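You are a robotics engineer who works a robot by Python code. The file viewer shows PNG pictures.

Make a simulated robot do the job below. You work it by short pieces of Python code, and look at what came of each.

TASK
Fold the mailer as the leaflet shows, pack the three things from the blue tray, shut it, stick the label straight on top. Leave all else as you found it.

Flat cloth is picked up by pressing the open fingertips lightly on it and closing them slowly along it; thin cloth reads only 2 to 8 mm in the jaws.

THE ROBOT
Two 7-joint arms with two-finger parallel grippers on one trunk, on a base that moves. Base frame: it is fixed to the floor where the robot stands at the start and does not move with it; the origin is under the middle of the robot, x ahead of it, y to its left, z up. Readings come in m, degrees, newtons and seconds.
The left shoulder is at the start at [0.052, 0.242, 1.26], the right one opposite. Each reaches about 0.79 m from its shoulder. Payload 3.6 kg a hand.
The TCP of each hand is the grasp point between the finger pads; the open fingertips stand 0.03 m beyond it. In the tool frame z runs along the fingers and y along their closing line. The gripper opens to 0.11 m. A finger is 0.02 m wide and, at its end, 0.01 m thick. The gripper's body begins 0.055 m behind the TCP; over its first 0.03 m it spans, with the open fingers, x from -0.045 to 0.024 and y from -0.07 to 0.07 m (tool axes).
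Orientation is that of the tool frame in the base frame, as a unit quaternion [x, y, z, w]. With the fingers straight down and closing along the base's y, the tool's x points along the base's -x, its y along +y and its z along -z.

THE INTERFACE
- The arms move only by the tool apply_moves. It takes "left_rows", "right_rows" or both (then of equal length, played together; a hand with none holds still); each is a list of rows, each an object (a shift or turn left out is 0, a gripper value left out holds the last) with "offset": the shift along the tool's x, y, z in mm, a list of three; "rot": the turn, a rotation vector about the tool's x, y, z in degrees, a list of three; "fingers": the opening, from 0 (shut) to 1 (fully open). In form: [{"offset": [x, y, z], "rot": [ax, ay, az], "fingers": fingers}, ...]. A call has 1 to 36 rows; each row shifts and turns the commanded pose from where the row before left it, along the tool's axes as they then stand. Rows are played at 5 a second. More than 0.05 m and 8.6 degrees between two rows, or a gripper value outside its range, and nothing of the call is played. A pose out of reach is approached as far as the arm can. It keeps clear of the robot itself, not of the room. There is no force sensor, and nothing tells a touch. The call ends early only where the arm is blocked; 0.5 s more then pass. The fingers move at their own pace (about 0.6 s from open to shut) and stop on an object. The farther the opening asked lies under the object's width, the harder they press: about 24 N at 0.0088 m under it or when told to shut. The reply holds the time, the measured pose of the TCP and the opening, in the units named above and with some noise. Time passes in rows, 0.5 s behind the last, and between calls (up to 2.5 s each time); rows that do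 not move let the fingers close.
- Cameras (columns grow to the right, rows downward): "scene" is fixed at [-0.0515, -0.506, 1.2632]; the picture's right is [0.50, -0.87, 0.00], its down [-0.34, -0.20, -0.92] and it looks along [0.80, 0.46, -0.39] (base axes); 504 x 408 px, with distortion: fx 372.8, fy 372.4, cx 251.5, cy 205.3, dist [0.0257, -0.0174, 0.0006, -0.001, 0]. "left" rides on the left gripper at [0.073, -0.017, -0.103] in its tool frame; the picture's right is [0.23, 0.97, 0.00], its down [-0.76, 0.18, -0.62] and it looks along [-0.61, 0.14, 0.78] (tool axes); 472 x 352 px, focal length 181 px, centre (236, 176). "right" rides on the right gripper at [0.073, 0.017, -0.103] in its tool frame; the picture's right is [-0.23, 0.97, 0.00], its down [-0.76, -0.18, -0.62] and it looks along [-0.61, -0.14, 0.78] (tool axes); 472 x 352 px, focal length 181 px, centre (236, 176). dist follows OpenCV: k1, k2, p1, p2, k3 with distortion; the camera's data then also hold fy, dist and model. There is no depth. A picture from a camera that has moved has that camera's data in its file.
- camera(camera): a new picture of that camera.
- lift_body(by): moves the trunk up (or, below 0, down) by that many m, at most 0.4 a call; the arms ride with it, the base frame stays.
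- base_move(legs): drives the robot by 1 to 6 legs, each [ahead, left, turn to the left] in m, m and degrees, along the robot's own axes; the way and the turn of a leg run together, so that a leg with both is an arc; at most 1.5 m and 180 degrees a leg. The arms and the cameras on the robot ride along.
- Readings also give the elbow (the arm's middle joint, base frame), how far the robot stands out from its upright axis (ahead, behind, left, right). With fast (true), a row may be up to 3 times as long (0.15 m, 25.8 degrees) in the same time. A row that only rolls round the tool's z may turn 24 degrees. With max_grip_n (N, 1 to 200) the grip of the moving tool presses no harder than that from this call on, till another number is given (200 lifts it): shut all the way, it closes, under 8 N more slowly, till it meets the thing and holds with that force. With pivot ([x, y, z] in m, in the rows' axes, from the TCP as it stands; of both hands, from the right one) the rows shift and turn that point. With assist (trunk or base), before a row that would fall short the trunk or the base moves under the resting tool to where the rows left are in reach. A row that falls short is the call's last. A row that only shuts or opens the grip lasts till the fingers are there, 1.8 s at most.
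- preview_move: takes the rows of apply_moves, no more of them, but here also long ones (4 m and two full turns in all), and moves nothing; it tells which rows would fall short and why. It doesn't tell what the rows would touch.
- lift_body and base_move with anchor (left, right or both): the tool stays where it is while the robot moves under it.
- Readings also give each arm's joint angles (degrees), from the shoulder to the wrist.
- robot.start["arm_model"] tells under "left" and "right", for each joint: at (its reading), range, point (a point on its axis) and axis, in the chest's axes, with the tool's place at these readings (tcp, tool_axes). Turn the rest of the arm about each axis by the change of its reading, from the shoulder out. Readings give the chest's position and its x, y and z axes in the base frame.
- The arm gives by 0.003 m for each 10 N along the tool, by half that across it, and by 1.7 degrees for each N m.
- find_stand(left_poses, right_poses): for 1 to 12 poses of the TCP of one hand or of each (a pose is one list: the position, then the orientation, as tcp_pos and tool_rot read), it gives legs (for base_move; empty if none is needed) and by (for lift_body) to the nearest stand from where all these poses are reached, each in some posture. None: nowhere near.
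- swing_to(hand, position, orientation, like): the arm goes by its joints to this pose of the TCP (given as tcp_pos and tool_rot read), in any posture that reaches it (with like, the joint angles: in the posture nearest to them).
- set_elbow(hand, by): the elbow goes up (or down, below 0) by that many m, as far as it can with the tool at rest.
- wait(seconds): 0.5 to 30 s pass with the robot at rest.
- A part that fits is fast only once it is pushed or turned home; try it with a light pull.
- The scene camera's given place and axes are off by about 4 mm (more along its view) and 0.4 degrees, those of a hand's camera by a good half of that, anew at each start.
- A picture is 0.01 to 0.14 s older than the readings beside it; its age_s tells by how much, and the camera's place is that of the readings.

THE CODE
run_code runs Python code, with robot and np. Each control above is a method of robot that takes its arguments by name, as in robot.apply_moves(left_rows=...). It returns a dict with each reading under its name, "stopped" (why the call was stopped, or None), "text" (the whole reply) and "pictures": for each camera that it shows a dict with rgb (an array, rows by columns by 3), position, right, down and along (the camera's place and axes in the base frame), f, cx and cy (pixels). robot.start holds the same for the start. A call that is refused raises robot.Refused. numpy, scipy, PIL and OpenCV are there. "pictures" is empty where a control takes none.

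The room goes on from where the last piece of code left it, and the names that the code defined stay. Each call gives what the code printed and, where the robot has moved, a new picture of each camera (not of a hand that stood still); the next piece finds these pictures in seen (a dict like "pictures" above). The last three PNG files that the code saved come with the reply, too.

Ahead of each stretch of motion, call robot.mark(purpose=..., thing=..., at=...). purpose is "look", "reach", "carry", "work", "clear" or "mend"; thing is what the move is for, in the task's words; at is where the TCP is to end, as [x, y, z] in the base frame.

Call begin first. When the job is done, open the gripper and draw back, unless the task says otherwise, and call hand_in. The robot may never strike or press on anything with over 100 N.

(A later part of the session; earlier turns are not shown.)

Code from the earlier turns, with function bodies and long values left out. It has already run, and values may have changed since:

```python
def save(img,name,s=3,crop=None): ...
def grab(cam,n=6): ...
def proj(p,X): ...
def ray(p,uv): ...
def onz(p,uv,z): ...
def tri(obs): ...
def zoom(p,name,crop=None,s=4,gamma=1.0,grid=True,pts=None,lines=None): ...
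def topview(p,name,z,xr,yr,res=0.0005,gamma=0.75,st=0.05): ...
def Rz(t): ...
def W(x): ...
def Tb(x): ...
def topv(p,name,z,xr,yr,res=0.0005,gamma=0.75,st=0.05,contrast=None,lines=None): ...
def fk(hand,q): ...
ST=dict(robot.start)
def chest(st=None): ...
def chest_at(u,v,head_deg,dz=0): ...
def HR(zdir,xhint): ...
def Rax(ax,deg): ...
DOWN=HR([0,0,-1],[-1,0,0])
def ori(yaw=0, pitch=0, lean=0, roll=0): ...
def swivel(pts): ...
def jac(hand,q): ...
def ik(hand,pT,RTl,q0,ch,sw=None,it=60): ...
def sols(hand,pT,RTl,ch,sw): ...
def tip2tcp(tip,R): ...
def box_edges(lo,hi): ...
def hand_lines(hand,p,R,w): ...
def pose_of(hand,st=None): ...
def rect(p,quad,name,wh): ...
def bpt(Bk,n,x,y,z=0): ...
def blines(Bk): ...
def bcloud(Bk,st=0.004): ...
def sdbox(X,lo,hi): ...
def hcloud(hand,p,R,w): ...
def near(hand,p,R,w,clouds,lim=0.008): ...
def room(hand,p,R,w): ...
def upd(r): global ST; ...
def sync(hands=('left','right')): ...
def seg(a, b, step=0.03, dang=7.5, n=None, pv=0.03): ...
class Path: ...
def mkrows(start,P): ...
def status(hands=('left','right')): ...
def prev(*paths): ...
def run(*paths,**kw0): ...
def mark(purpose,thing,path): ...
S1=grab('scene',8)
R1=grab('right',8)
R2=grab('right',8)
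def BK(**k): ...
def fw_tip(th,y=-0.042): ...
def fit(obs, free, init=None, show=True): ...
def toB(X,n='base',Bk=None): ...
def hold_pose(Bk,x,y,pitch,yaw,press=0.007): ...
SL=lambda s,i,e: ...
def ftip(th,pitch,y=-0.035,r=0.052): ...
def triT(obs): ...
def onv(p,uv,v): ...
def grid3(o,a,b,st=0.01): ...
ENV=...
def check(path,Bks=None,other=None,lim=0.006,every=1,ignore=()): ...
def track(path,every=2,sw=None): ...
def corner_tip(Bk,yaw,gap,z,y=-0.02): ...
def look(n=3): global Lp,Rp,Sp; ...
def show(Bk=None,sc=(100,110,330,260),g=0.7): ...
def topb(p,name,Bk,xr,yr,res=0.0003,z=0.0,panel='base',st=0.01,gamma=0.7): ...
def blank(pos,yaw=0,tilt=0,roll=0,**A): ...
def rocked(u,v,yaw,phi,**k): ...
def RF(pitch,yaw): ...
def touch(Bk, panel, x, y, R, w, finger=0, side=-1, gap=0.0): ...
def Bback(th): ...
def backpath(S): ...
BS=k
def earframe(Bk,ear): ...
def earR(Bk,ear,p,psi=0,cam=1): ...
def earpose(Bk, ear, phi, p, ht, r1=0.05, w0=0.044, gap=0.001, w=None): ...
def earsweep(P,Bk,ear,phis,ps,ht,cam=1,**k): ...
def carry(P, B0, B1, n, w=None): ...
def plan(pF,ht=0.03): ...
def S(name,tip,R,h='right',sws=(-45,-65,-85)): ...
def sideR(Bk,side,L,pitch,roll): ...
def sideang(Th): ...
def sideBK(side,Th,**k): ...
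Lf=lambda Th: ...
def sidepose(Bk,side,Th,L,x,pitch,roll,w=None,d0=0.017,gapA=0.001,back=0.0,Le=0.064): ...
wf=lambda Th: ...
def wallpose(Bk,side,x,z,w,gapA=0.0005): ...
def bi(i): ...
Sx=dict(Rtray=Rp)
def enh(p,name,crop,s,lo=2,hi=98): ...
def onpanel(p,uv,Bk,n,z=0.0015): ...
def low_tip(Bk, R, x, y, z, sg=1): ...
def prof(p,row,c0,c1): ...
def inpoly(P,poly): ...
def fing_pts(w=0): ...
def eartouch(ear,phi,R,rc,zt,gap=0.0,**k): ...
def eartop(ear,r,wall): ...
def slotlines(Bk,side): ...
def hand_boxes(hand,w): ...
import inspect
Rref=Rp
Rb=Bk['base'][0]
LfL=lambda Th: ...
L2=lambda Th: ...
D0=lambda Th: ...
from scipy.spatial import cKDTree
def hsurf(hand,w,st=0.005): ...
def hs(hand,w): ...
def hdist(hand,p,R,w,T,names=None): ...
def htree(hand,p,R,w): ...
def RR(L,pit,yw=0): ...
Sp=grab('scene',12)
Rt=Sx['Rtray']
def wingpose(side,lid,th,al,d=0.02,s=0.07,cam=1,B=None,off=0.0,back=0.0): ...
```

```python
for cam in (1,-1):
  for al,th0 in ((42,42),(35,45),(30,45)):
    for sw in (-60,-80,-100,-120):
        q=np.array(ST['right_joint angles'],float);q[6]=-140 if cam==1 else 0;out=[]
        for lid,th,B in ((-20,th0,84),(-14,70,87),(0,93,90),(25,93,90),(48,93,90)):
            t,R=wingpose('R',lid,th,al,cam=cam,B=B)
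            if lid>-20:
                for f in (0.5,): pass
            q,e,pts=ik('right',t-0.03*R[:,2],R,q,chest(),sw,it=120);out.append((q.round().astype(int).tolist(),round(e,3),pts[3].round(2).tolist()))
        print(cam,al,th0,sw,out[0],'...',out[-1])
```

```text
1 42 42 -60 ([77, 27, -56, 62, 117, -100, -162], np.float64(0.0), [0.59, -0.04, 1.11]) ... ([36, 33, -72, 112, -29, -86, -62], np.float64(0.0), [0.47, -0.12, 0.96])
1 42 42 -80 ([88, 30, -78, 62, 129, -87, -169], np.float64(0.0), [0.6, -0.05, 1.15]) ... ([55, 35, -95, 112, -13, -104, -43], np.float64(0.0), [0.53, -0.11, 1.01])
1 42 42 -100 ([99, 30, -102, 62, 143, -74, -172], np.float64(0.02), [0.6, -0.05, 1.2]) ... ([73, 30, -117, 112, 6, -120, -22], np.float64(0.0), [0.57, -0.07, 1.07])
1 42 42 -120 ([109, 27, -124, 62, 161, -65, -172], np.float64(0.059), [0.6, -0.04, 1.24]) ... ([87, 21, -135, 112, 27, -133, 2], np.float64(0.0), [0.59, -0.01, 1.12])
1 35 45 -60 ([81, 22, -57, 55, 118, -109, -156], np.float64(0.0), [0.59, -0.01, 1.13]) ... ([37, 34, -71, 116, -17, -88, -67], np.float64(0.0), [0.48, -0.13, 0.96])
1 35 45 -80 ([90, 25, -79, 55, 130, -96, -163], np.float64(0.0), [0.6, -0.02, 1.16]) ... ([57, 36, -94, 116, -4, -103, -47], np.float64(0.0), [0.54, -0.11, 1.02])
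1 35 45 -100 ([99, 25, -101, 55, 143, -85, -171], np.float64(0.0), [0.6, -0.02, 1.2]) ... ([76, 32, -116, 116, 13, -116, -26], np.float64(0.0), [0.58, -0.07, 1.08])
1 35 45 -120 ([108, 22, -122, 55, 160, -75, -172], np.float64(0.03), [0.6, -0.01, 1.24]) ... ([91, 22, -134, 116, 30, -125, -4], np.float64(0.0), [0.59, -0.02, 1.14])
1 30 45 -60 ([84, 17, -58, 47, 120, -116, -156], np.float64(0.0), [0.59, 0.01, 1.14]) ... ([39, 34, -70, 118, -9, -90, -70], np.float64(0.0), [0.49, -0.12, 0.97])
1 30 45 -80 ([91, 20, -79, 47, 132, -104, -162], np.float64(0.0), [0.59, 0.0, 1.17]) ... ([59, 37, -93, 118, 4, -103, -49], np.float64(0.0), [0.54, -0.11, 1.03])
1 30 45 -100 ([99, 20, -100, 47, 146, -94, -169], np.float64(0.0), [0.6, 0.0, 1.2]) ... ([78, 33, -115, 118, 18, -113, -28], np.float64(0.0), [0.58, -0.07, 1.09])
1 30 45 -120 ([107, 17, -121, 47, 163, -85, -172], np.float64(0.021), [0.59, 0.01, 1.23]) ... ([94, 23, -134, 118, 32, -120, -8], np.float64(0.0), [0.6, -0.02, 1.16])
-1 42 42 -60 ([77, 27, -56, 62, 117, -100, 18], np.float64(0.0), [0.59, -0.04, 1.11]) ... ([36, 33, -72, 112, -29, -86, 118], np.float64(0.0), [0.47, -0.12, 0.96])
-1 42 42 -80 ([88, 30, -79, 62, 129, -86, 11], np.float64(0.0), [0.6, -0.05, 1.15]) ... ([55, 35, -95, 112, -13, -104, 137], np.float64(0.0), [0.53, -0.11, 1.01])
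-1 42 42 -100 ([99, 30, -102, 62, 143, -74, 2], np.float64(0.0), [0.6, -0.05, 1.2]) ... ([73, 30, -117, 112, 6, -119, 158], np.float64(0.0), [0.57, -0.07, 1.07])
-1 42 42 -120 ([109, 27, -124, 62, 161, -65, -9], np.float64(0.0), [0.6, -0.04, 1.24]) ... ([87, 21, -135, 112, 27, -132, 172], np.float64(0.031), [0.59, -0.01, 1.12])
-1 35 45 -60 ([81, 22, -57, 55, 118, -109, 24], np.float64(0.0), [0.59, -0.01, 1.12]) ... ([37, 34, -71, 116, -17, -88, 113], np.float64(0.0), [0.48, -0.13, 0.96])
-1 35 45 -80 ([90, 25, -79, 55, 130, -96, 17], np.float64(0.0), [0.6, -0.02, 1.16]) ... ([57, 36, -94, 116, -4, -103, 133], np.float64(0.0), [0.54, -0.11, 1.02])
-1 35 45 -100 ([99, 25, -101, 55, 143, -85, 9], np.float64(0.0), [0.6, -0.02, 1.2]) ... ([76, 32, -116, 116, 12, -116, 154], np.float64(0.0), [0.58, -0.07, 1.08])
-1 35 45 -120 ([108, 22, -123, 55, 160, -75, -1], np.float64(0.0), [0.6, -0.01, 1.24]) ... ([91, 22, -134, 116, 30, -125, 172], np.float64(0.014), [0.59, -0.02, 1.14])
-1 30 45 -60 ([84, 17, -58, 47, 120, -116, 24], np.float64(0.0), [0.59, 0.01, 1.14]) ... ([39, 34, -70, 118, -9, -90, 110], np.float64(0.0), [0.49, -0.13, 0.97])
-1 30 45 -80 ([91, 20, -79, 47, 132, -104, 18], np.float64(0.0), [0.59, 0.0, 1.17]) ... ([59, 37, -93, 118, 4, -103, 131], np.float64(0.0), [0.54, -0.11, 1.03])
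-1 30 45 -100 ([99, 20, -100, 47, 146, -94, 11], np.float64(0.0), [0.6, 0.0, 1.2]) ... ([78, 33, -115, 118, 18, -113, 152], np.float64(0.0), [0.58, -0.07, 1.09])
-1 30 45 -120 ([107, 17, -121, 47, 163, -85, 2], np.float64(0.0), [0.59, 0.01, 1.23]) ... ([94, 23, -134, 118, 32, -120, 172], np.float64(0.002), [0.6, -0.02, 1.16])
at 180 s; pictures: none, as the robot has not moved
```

```python
BS['pos'][0]-=0.002*0.4226;BS['pos'][1]+=0.002*0.906
Bk=BK()
def btree(Bk,skip=('base',)):
    CL=bcloud(Bk,0.003);ks=[k for k in CL if k not in skip]
    return cKDTree(np.vstack([CL[k] for k in ks])),np.concatenate([[k]*len(CL[k]) for k in ks])
TE=cKDTree(np.vstack(list(ENV.values())));nE=np.concatenate([[k]*len(v) for k,v in ENV.items()])
def chk(path,Bks=None,other=None,every=1,skip=('base',),lim=15):
    TB=None if Bks is None or callable(Bks) else btree(Bks,skip)
    for i in range(0,len(path.P),every):
        p=path.P[i];out=[]
        if Bks is not None: out.append(hdist(path.h,*p,*(TB or btree(Bks(i),skip))))
        out.append(hdist(path.h,*p,TE,nE))
        if other is not None:
            o=other.P[min(i,len(other.P)-1)] if other.P else other.cur;a=hdist(path.h,*p,*htree(other.h,*o));out.append((a[0],a[1],'o'+a[2]))
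        rm=room(path.h,*p);s=['%s-%s %.0f'%(a[1],a[2],a[0]) for a in out if a[0]<lim]+['%s %d'%kv for kv in rm.items() if kv[1]<lim]
        if s: print(' ',path.h,i,s)
Rq=RR(-6,9,0);tq=bpt(Bk,'base',0.0,-0.101,0.0685)+Rq[:,1]*0.06
pr=Path('right').via([bpt(Bk,'base',0.03,0.0,0.10),bpt(Bk,'base',0.005,-0.15,0.11),tq+[0,0,0.006]],Rq,0.11,n=9,rs=(0,0.8))
tL=toB(Path('left').tip,'base',Bk);print(tL)
t,R=wingpose('L',-20,42,38,cam=-1,back=0.06,off=-0.02)
pl=Path('left').hold(3).to(bpt(Bk,'base',tL[0],0.1066,0.03),w=0.026,n=1).to(bpt(Bk,'base',tL[0],0.1066,0.062),w=0.035,n=1)
pl.via([bpt(Bk,'base',tL[0],0.11,0.11),t+Rb@[-0.03,0.01,0.0],t],R,0.06,n=9,rs=(0.1,1))
chk(pr,Bk,pl);chk(pl,Bk,None);track(pl);track(pr);prev(pl,pr);print(toB(t,'base',Bk))
```

```text
[-0.0338  0.1041  0.0129]
  right 8 ['tipm-PR 8']
  left 0 ['finp-SL 5', 'table 12']
  left 1 ['finp-SL 5', 'table 12']
  left 2 ['finp-SL 5', 'table 12']
  left 3 ['finm-IL 9']
  left 4 ['tipm-IL 13']
left ik err 0.000 min [  52.   15.  -54.   51.   80. -141.   25.] max [  82.   22.  -43.  100.  115. -117.  110.] end [  82.   16.  -46.   51.  115. -117.   25.] elbow vmax 0.592 zmin 0.987
right ik err 0.000 min [  92.   18.  -97.   80.  101. -101.  -94.] max [ 96.  36. -95.  96. 109. -74. -85.] end [ 94.  36. -97.  96. 105. -99. -87.] elbow vmax 0.018 zmin 1.163
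left 14 every row is in reach
right 9 every row is in reach
[0.1019 0.1532 0.1807]
at 180 s; pictures: scene
```

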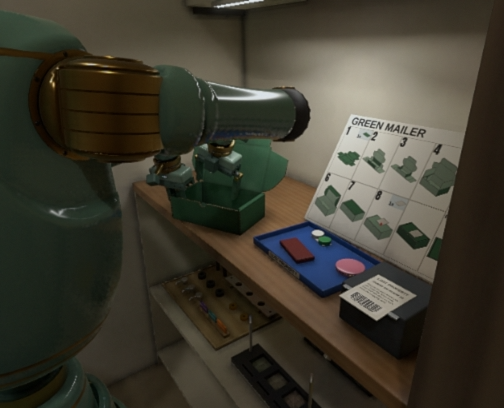

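```python
pr.to(tq+[0,0,-0.002],n=1).to(d=[0,0,-0.017],n=4)
mark('work','tabs of the right side wall',pr);run(pl,pr)
look(4);show(BK())
pR,RRm=pose_of('right');ft=pR+0.03*RRm[:,2]-RRm[:,1]*0.06;print([toB(ft+RRm@np.array([a*0.01,b*0.005,0]),'base',Bk).round(4) for a in(-1,1) for b in (-1,1)])
```

```text
left tip [0.6524 0.5229 1.0111] err mm [-0.   1.8 -0.6] rot [-0.1  0.1  0.1] w 0.0599 q [  77    8  -23   49  102 -132   28] elb [0.343 0.541 1.115] sw 24
right tip [0.6911 0.194  0.9014] err mm [-0.7  0.8 14.7] rot [2.7 0.9 0.4] w 0.1078 q [  99   36 -107   95  104  -86  -93] elb [ 0.601 -0.082  1.198] sw -103
[array([-0.0105, -0.0947,  0.0654]), array([-0.0106, -0.1047,  0.0659]), array([ 0.0093, -0.0947,  0.0686]), array([ 0.0092, -0.1047,  0.0691])]
at 183 s; pictures: scene, right, left, a.png, b.png, c.png
```

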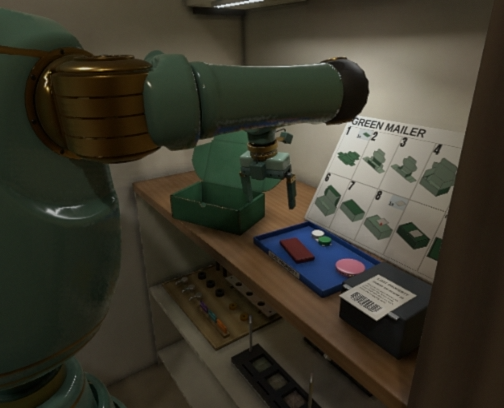

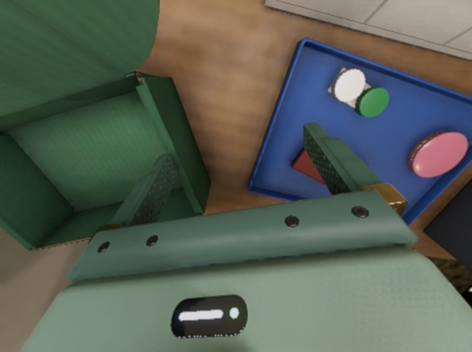

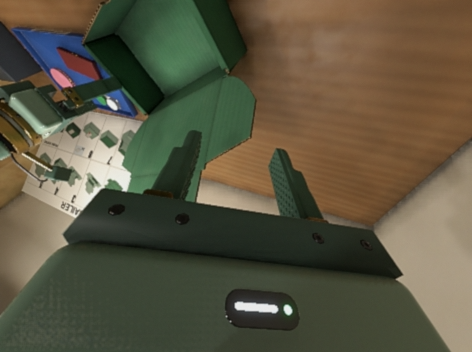

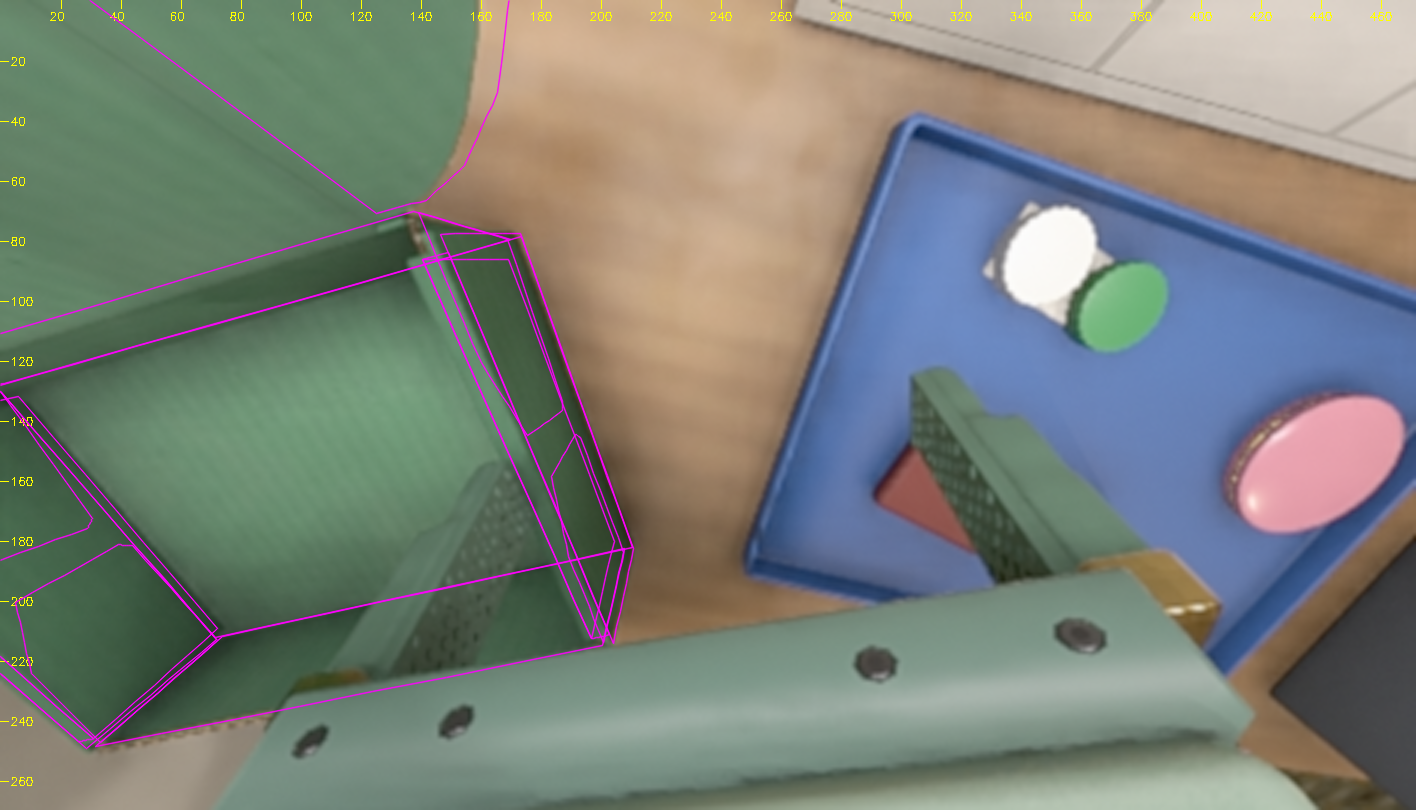

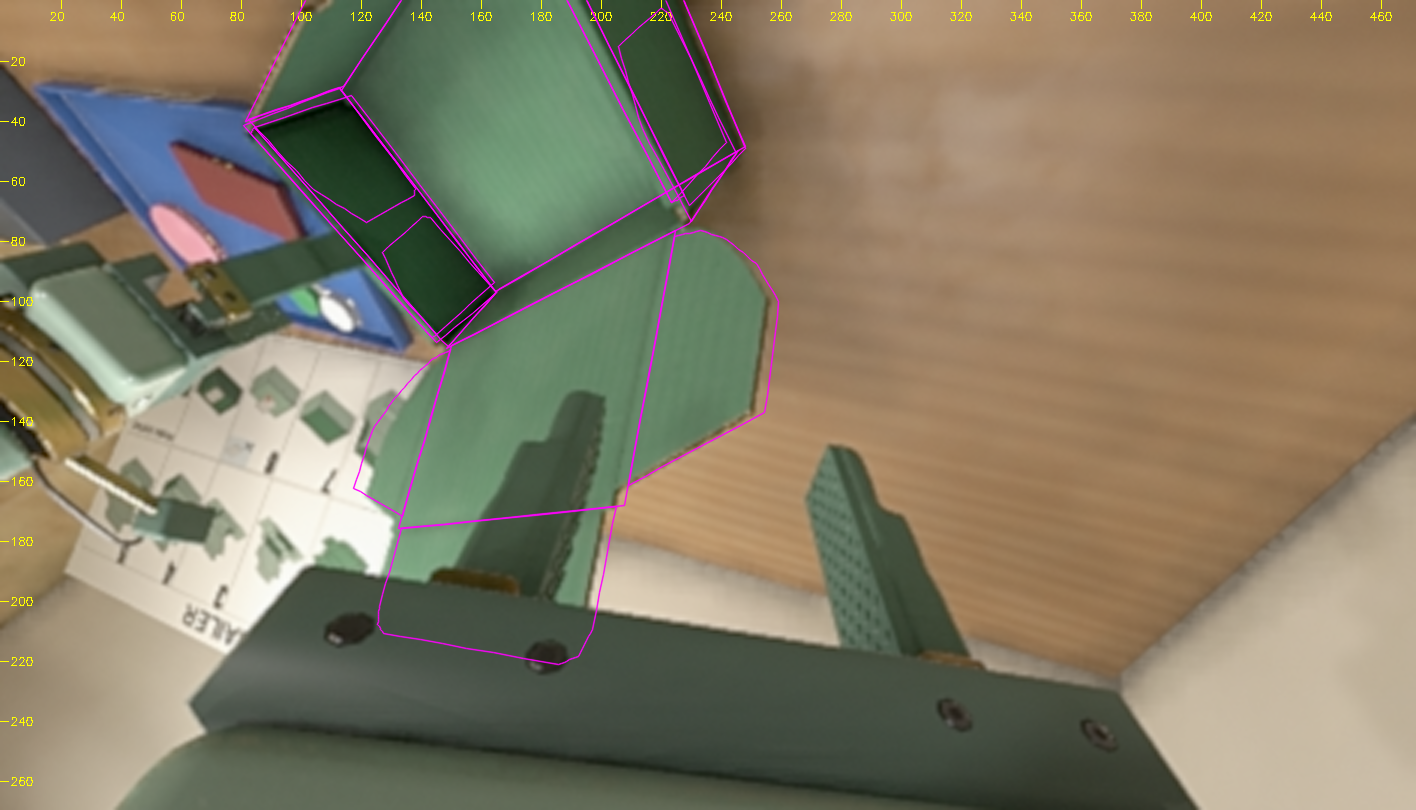

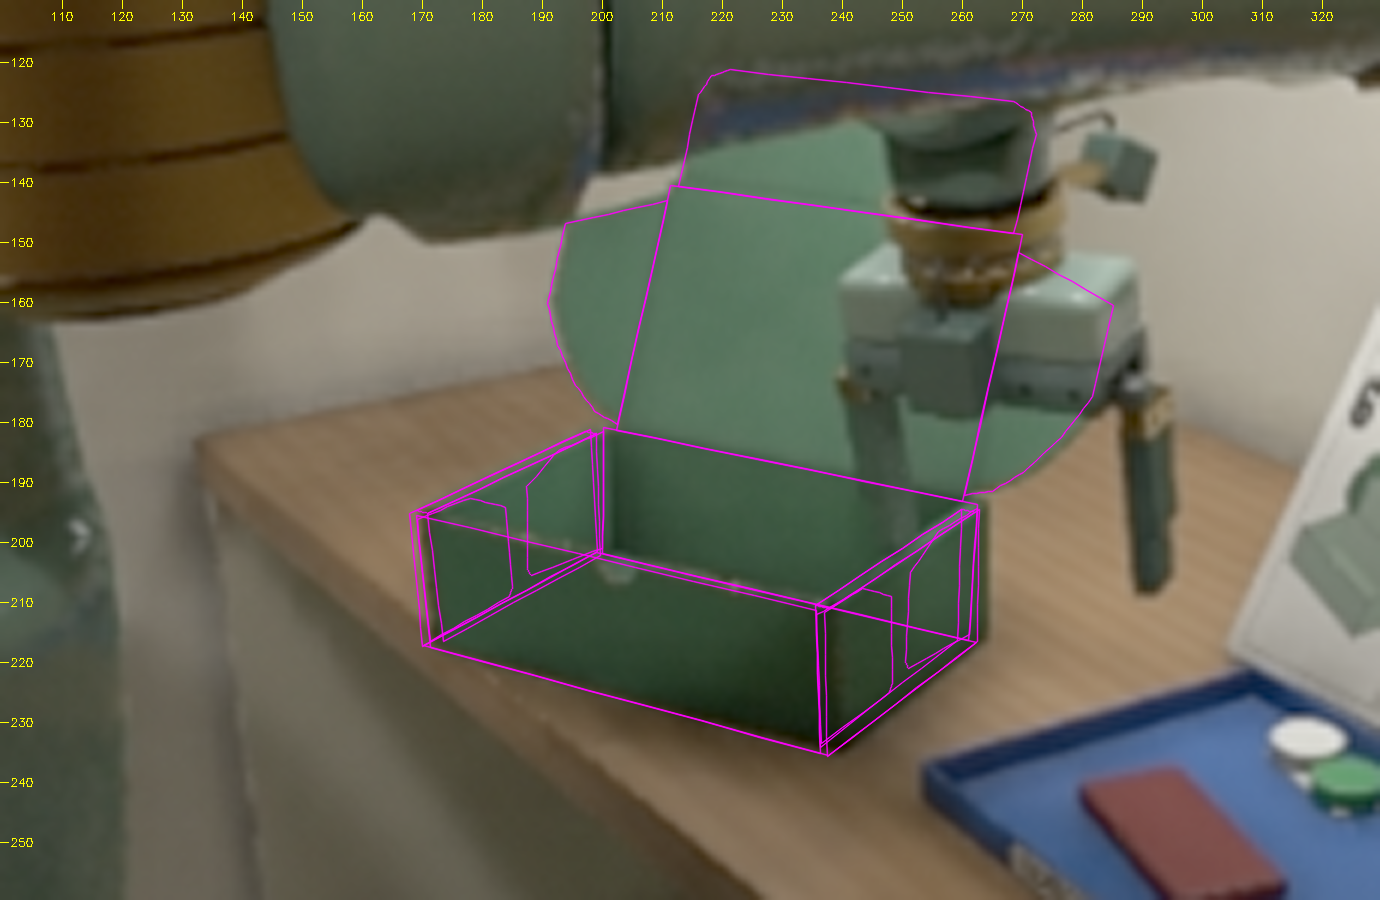

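```python
Rt2=Rp;Lw=Lp
zoom(Rp,'a.png',(280,30,472,200),6,0.7);zoom(Lp,'b.png',(70,20,180,125),9,0.5)
print('white',triT([(Sp,(317.6,232.4)),(Rp,(349.5,85))]));print('green',triT([(Sp,(324.7,239)),(Rp,(373.7,101.7))]))
print('compact',triT([(Sp,(350,265.7)),(Rp,(439,154))]))
print('tray',triT([(Sp,(308,221)),(Rp,(303,38.5))]),triT([(Sp,(253.5,237)),(Rp,(249,190.5))]))
print(Tb(onz(Rp,(292,165),0.842)))
```

```text
white (array([0.7613, 0.09  , 0.8463]), array([-1.1,  0.4,  3. , -2. ]))
green (array([0.752 , 0.0568, 0.8455]), array([-1.1,  0.4,  3.1, -1.7]))
compact (array([ 0.7134, -0.055 ,  0.8443]), array([-0.8,  0.4,  2.3, -0.7]))
tray (array([0.7867, 0.1501, 0.847 ]), array([-0.8,  0.2,  2.3, -2.1])) (array([0.621 , 0.1603, 0.8477]), array([-0.8, -0.3,  1.2, -1. ]))
[0.6629 0.1163 0.842 ]
at 183 s; pictures: a.png, b.png
```

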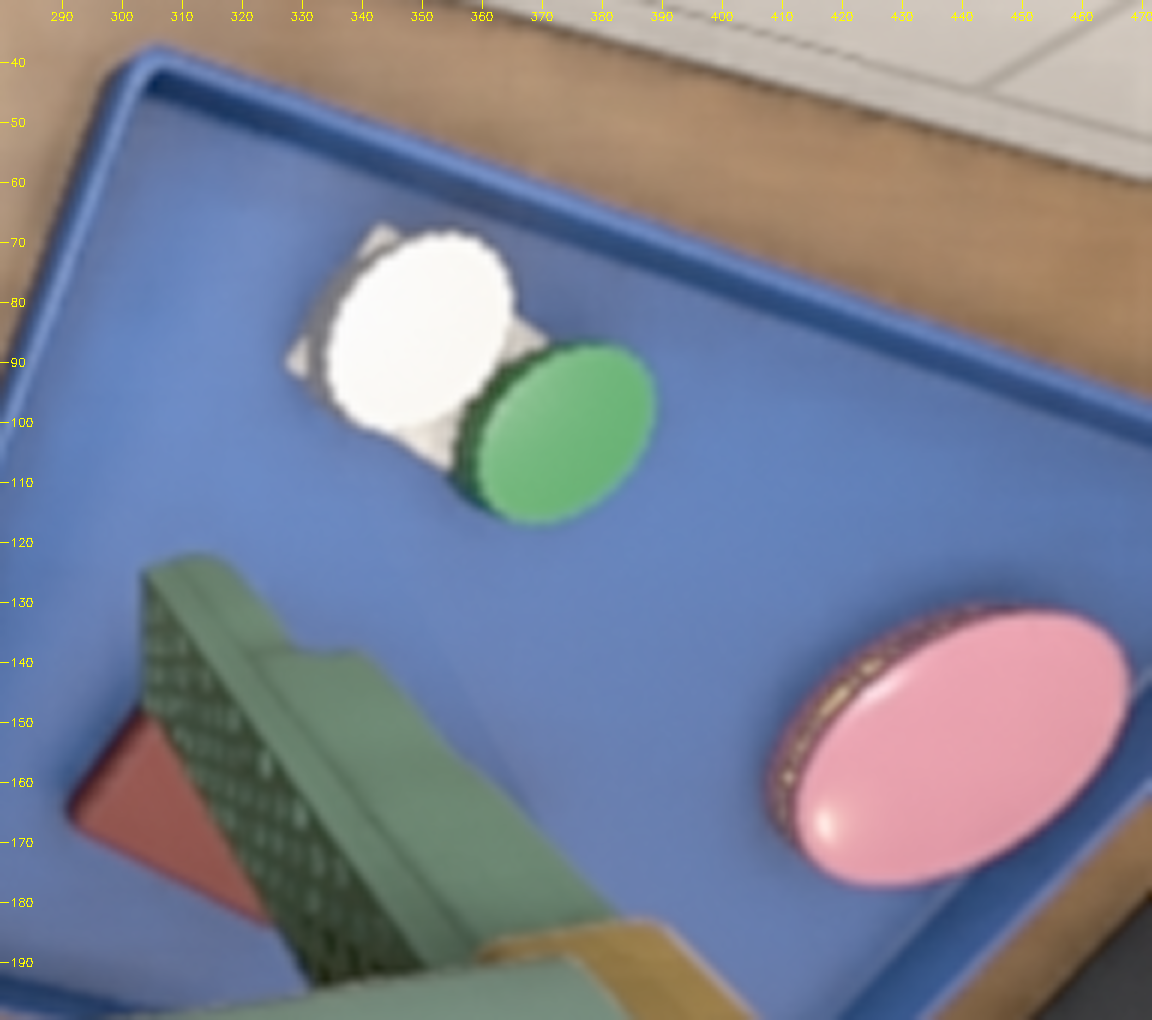

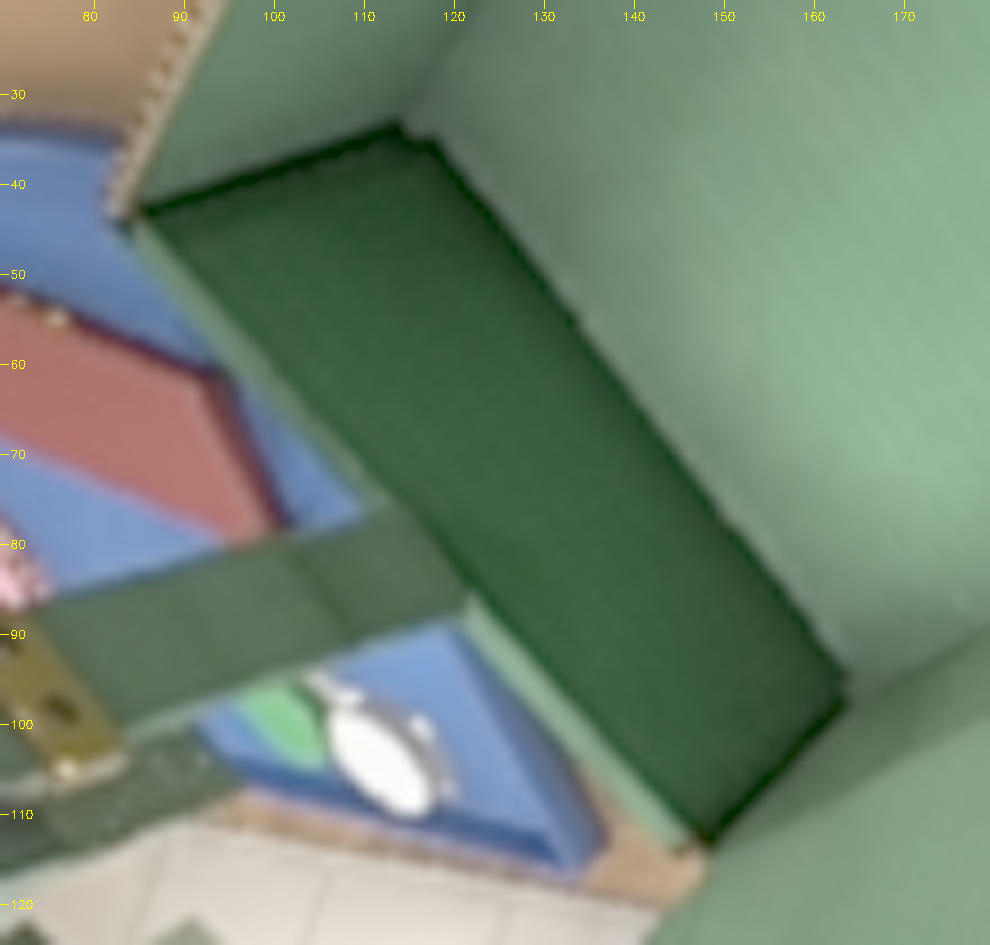

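```python
def RY(yaw,pit): return Rax([0,0,1],yaw)@Rax([0,1,0],-pit)@Rax([0,0,1],180)@DOWN   # camera toward counter direction yaw
red=np.array([0.672,0.066,0.8357]);Rred=RY(-16,6)
t0=Path('right').tip
pr=Path('right').to(d=[0,0,0.024],n=1).via([t0+[0,-0.05,0.04],red+[0,0.005,0.075],red-0.04*Rred[:,2]],Rred,0.11,n=7,rs=(0.1,0.95))
chk(pr,BK());track(pr)
mark('reach','red case',pr);run(pr)
look(3)
def rect(c,yaw,l,w,z):
    R=Rax([0,0,1],yaw);return [W(np.array([c[0],c[1],z])+R@np.array([a*l/2,b*w/2,0])) for a,b in ((1,1),(1,-1),(-1,-1),(-1,1),(1,1))]
zoom(Rp,'a.png',(100,40,400,240),4,0.7,lines=[rect(red,74,0.094,0.044,0.843)])
```

```text
right 0 ['tipm-PR 6']
  right 1 ['tipm-PR 13']
right ik err 0.000 min [  99.   34. -112.   94.  102.  -90.  -90.] max [ 104.   55. -106.  109.  108.  -84.  -59.] end [  99.   55. -112.  109.  102.  -84.  -59.] elbow vmax -0.074 zmin 1.196
right tip [0.6658 0.0665 0.8754] err mm [-2.2 -0.6 -0.1] rot [ 0.2 -0.1 -0.1] w 0.1099 q [ 102   56 -114  110  102  -83  -58] elb [ 0.568 -0.189  1.197] sw -104
at 186 s; pictures: scene, right, a.png
```

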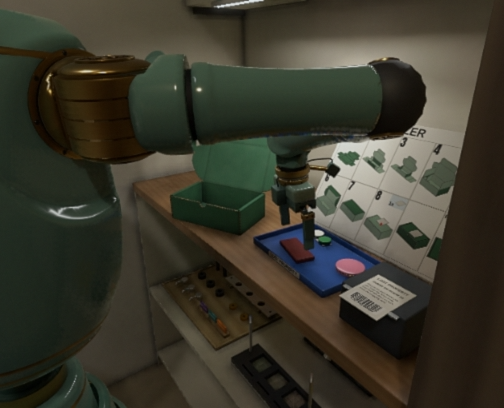

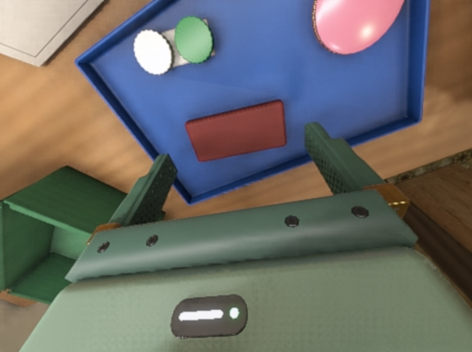

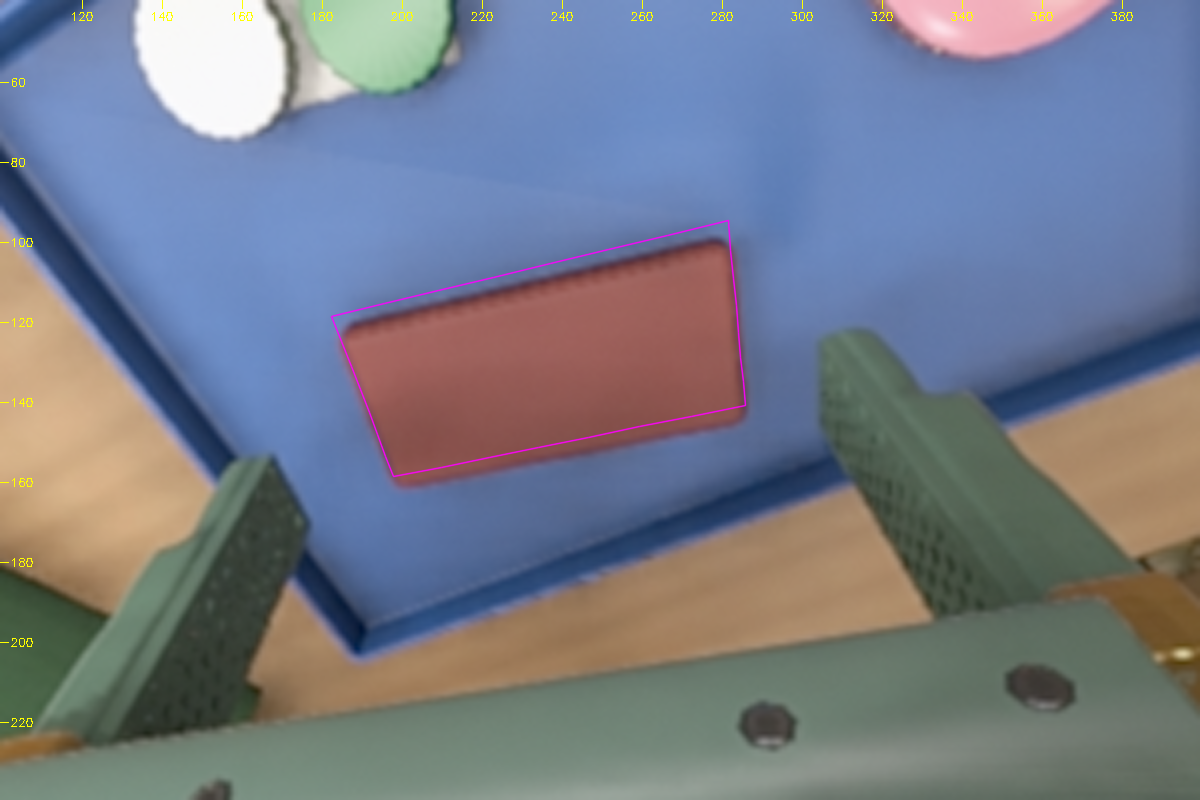

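```python
Rt3=Rp
print('white',triT([(Rt2,(349.5,85)),(Rt3,(153.3,52))]),'green',triT([(Rt2,(373.7,101.7)),(Rt3,(194.2,39.5))]))
print('red corner',triT([(Rt2,(292,165)),(Rt3,(198,161.5)),(Rref,(381,144))]))
red=np.array([0.670,0.0662,0.8357])
p1=Path('right').to(red,Rred,n=3)
p2=Path('right',(p1.cur[0],p1.cur[1],0.0))
Rpl=RY(25,6);pl_=bpt(Bk,'base',-0.017,0.024,0.0052)
p2.via([red+[0,0,0.10],bpt(Bk,'base',-0.012,-0.07,0.125),pl_+[0,0,0.105],pl_+[0,0,0.03]],Rpl,n=15,rs=(0.12,0.72)).to(pl_,n=3)
def chkitem(path,half,Bk,w):
    TB,nB=btree(Bk);G=np.stack(np.meshgrid(*[np.linspace(-h,h,max(2,int(2*h/0.004))) for h in half[:2]],[0.03-half[2],0.033]),-1).reshape(-1,3)
    print('item',[int(1000*TB.query(G@R.T+p)[0].min()) for p,R,_ in path.P])
    q=Path(path.h);q.P=[(p,R,w) for p,R,_ in path.P];chk(q,Bk,Path('left'))
chkitem(p2,(0.022,0.047,0.01),BK(),0.094);track(p2)
```

```text
white (array([0.759 , 0.0917, 0.8456]), array([-0.1,  0.1, -0.1, -0.2])) green (array([0.7497, 0.0587, 0.8449]), array([-0.2,  0.2, -0.1, -0.4]))
red corner (array([0.6618, 0.118 , 0.8441]), array([-1.2,  1.2,  0.3, -0.6,  1.8, -1.6]))
item [104, 96, 82, 66, 52, 44, 46, 48, 49, 49, 53, 49, 33, 26, 25, 25, 25, 24]
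  right 0 ['tipm-tray 15']
  right 17 ['table 5']
right ik err 0.000 min [  91.    7. -114.   76.  100.  -92.  -85.] max [ 108.   55. -102.  110.  117.  -82.  -58.] end [  91.    7. -107.   76.  105.  -82.  -85.] elbow vmax 0.071 zmin 1.151
at 186 s; pictures: none, as the robot has not moved
```

```python
p1.grip(0.0)
mark('reach','red case',p1);run(p1,max_grip_n=15)
wd=ST['right_width']
if 0.086<wd<0.099:
    mark('carry','red case',p2);run(p2)
look(2);show(BK())
```

```text
right tip [0.67   0.0659 0.8364] err mm [-0.  -0.3  0.7] rot [ 0.   0.  -0.2] w 0.0946 q [  96   54 -114  106   96  -78  -60] elb [ 0.572 -0.179  1.18 ] sw -105
right tip [0.5986 0.3545 0.8375] err mm [-0.6  0.7  1.3] rot [0.3 0.1 0. ] w 0.0946 q [  90    7 -106   75  104  -82  -85] elb [0.571 0.07  1.15 ] sw -103
at 192 s; pictures: scene, right, a.png, b.png, c.png
```

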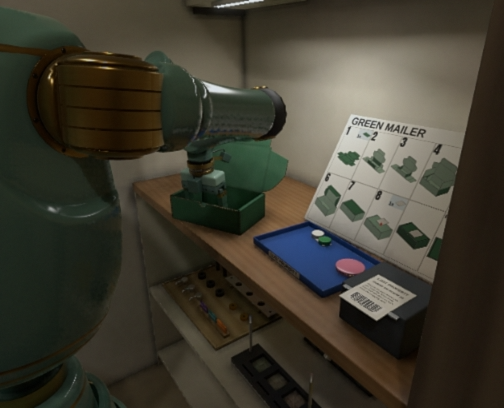

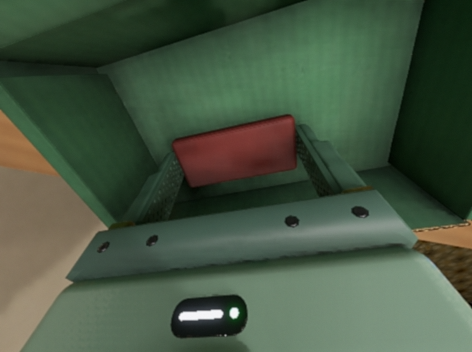

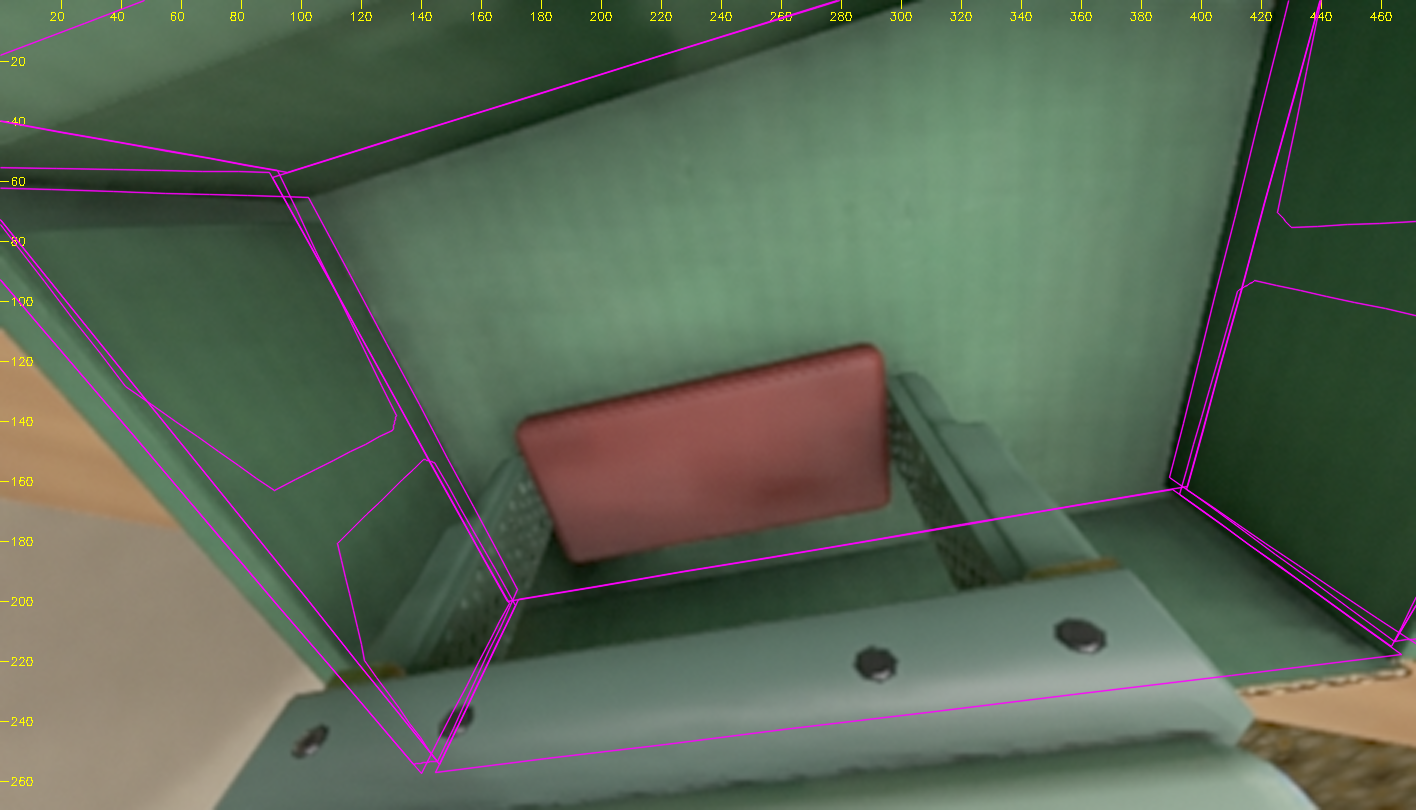

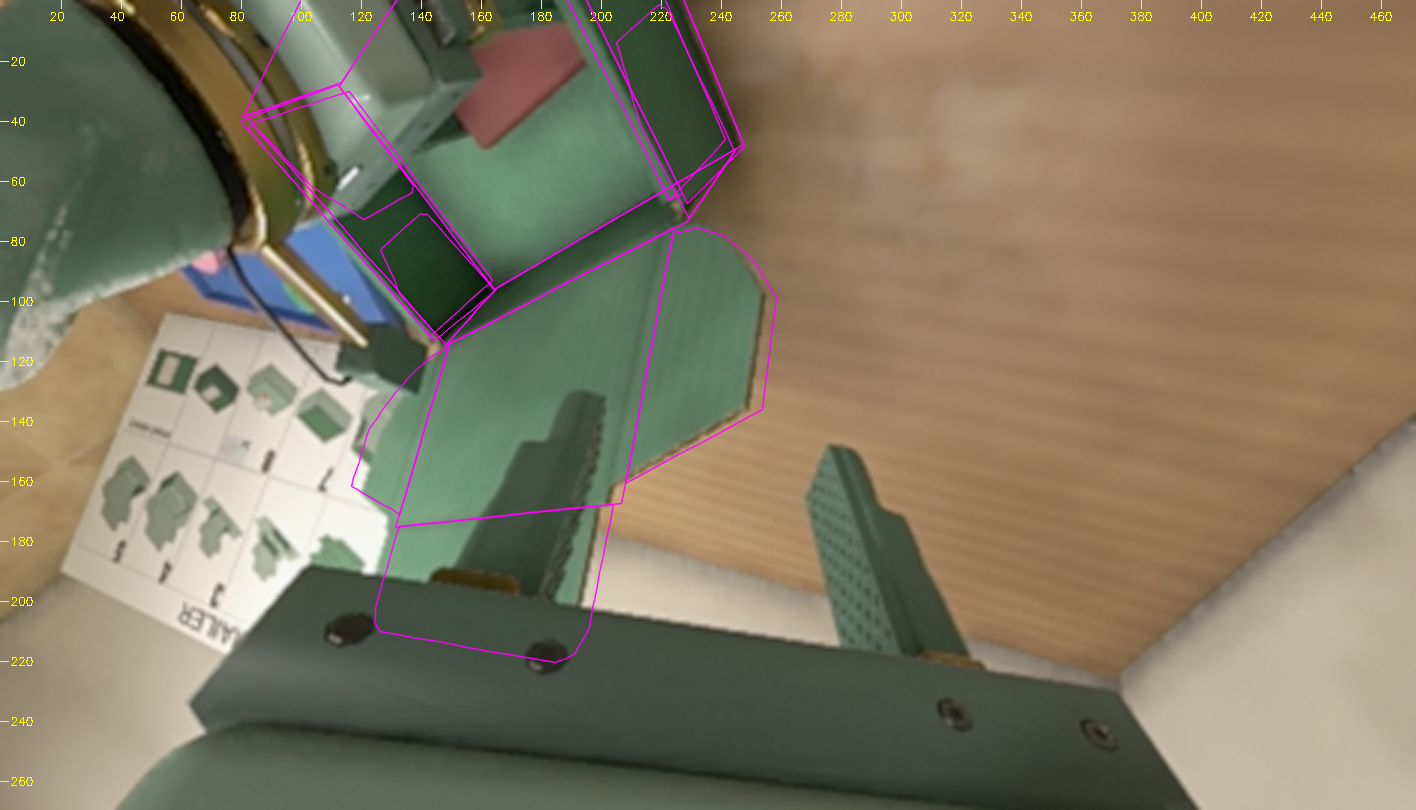

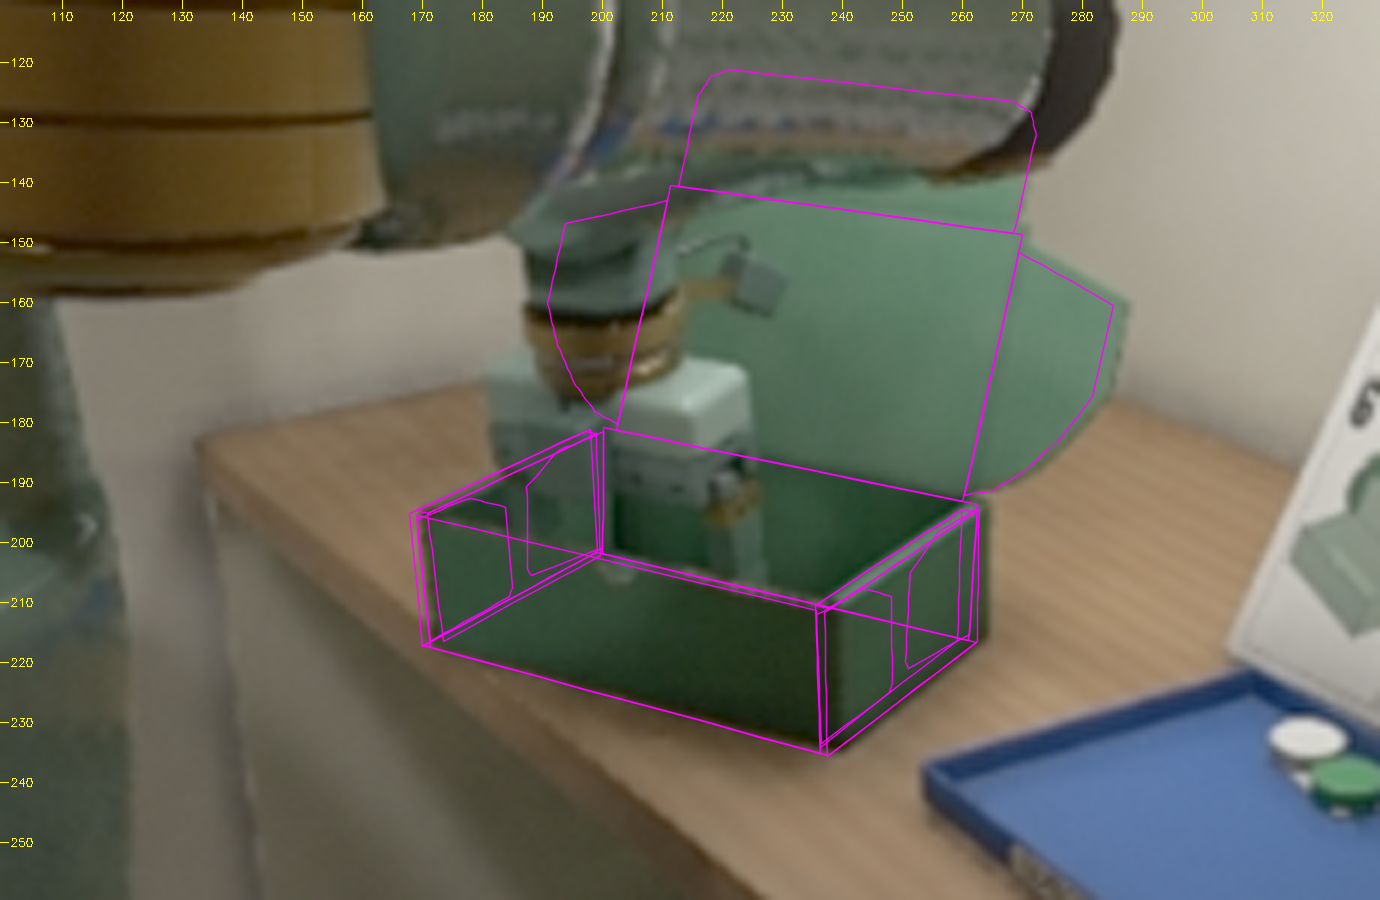

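```python
lens=np.array([0.7535,0.0755,0.8367]);Rlen=RY(-15.7,13)
t0=Path('right').tip
p0=Path('right').to(d=[0,0,-0.001],w=0.105,n=1).hold(1)
mark('clear','red case',p0)
p1=Path('right',p0.cur).to(d=[0,0,0.03],n=1).via([t0+[0,0,0.105],bpt(Bk,'base',-0.012,-0.08,0.125),lens+[-0.02,0.01,0.10],lens-0.035*Rlen[:,2]],Rlen,0.080,n=14,rs=(0.25,0.85))
p2=Path('right',p1.cur).to(lens,n=3)
chk(p1,BK(),Path('left'));chk(p2,BK());track(p1)
pa=Path('right');pa.P=p0.P+p1.P;pa.cur=p1.cur
mark('reach','lens case',p2);run(pa)
look(2);zoom(Rp,'a.png',(100,20,400,220),4,0.7,lines=[rect(lens,74.3,0.065,0.031,0.845)])
```

```text
right 0 ['finm-PL 10']
  right 14 ['tipm-tray 11']
  right 0 ['tipm-tray 2']
  right 1 ['tipm-tray 1']
  right 2 ['tipm-tray 1', 'table 4']
right ik err 0.000 min [  93.    8. -110.   77.   97.  -93.  -83.] max [ 105.   49. -102.  100.  116.  -83.  -59.] end [  96.   49. -109.   94.   97.  -83.  -65.] elbow vmax 0.066 zmin 1.165
right tip [0.7451 0.0768 0.8716] err mm [-0.8 -0.8  0.7] rot [0.4 0.1 0.1] w 0.0797 q [ 100   49 -113   95   98  -80  -66] elb [ 0.582 -0.152  1.196] sw -106
at 196 s; pictures: scene, right, a.png
```

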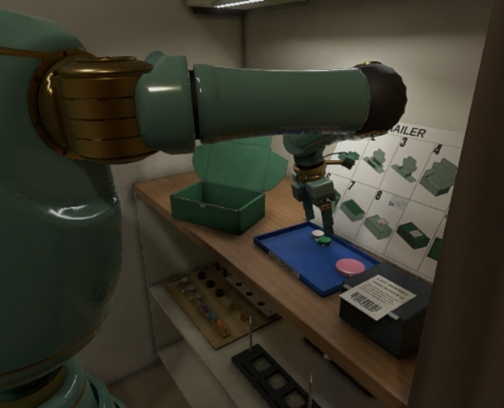

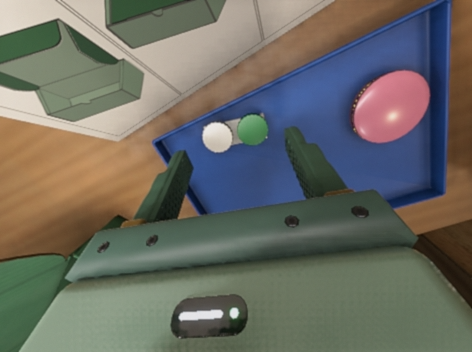

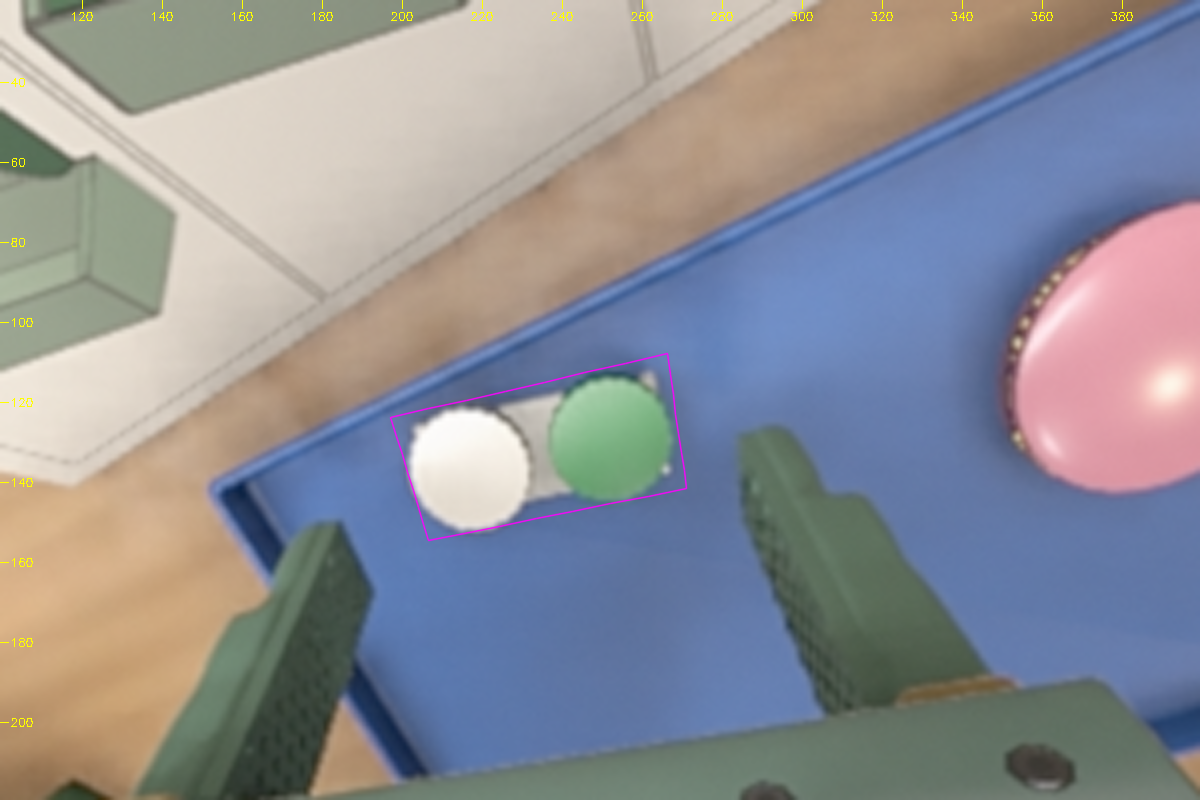

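```python
Rt4=Rp
p1=Path('right').to(lens,Rlen,n=3)
p2=Path('right',(p1.cur[0],p1.cur[1],0.0))
Rpl=RY(25,13);pl_=bpt(Bk,'base',0.031,0.039,0.0055)
p2.via([lens+[-0.012,0,0.10],bpt(Bk,'base',0.0,-0.08,0.125),pl_+Rb@[-0.012,0,0.105],pl_+Rb@[-0.003,0,0.03]],Rpl,n=15,rs=(0.12,0.72)).to(pl_,n=3)
chkitem(p2,(0.016,0.033,0.012),BK(),0.065);track(p2)
p1.grip(0.0)
mark('reach','lens case',p1);run(p1,max_grip_n=12)
wd=ST['right_width']
if 0.057<wd<0.068:
    mark('carry','lens case',p2);run(p2)
look(2);show(BK())
```

```text
item [142, 125, 105, 84, 66, 53, 46, 48, 48, 50, 63, 57, 44, 30, 23, 21, 19, 17]
  right 0 ['tipm-tray 6']
  right 14 ['finm-IL 15']
  right 15 ['finm-IL 15']
  right 16 ['finm-IL 15', 'table 14']
  right 17 ['cam-lid 10', 'table 4']
right ik err 0.000 min [  90.    2. -114.   66.   98.  -88.  -89.] max [ 108.   49. -104.  102.  109.  -77.  -66.] end [  90.    2. -108.   66.   99.  -77.  -89.] elbow vmax 0.096 zmin 1.148
right tip [0.7541 0.074  0.8368] err mm [ 0.6 -1.5  0.1] rot [0.4 0.2 0. ] w 0.0615 q [  95   48 -113   90   95  -76  -68] elb [ 0.587 -0.145  1.176] sw -107
right tip [0.6357 0.3865 0.8391] err mm [-0.7 -1.2  2.6] rot [ 0.2  0.1 -0.1] w 0.0615 q [  90    3 -107   66   98  -78  -88] elb [0.561 0.092 1.148] sw -104
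at 202 s; pictures: scene, right, a.png, b.png, c.png
```

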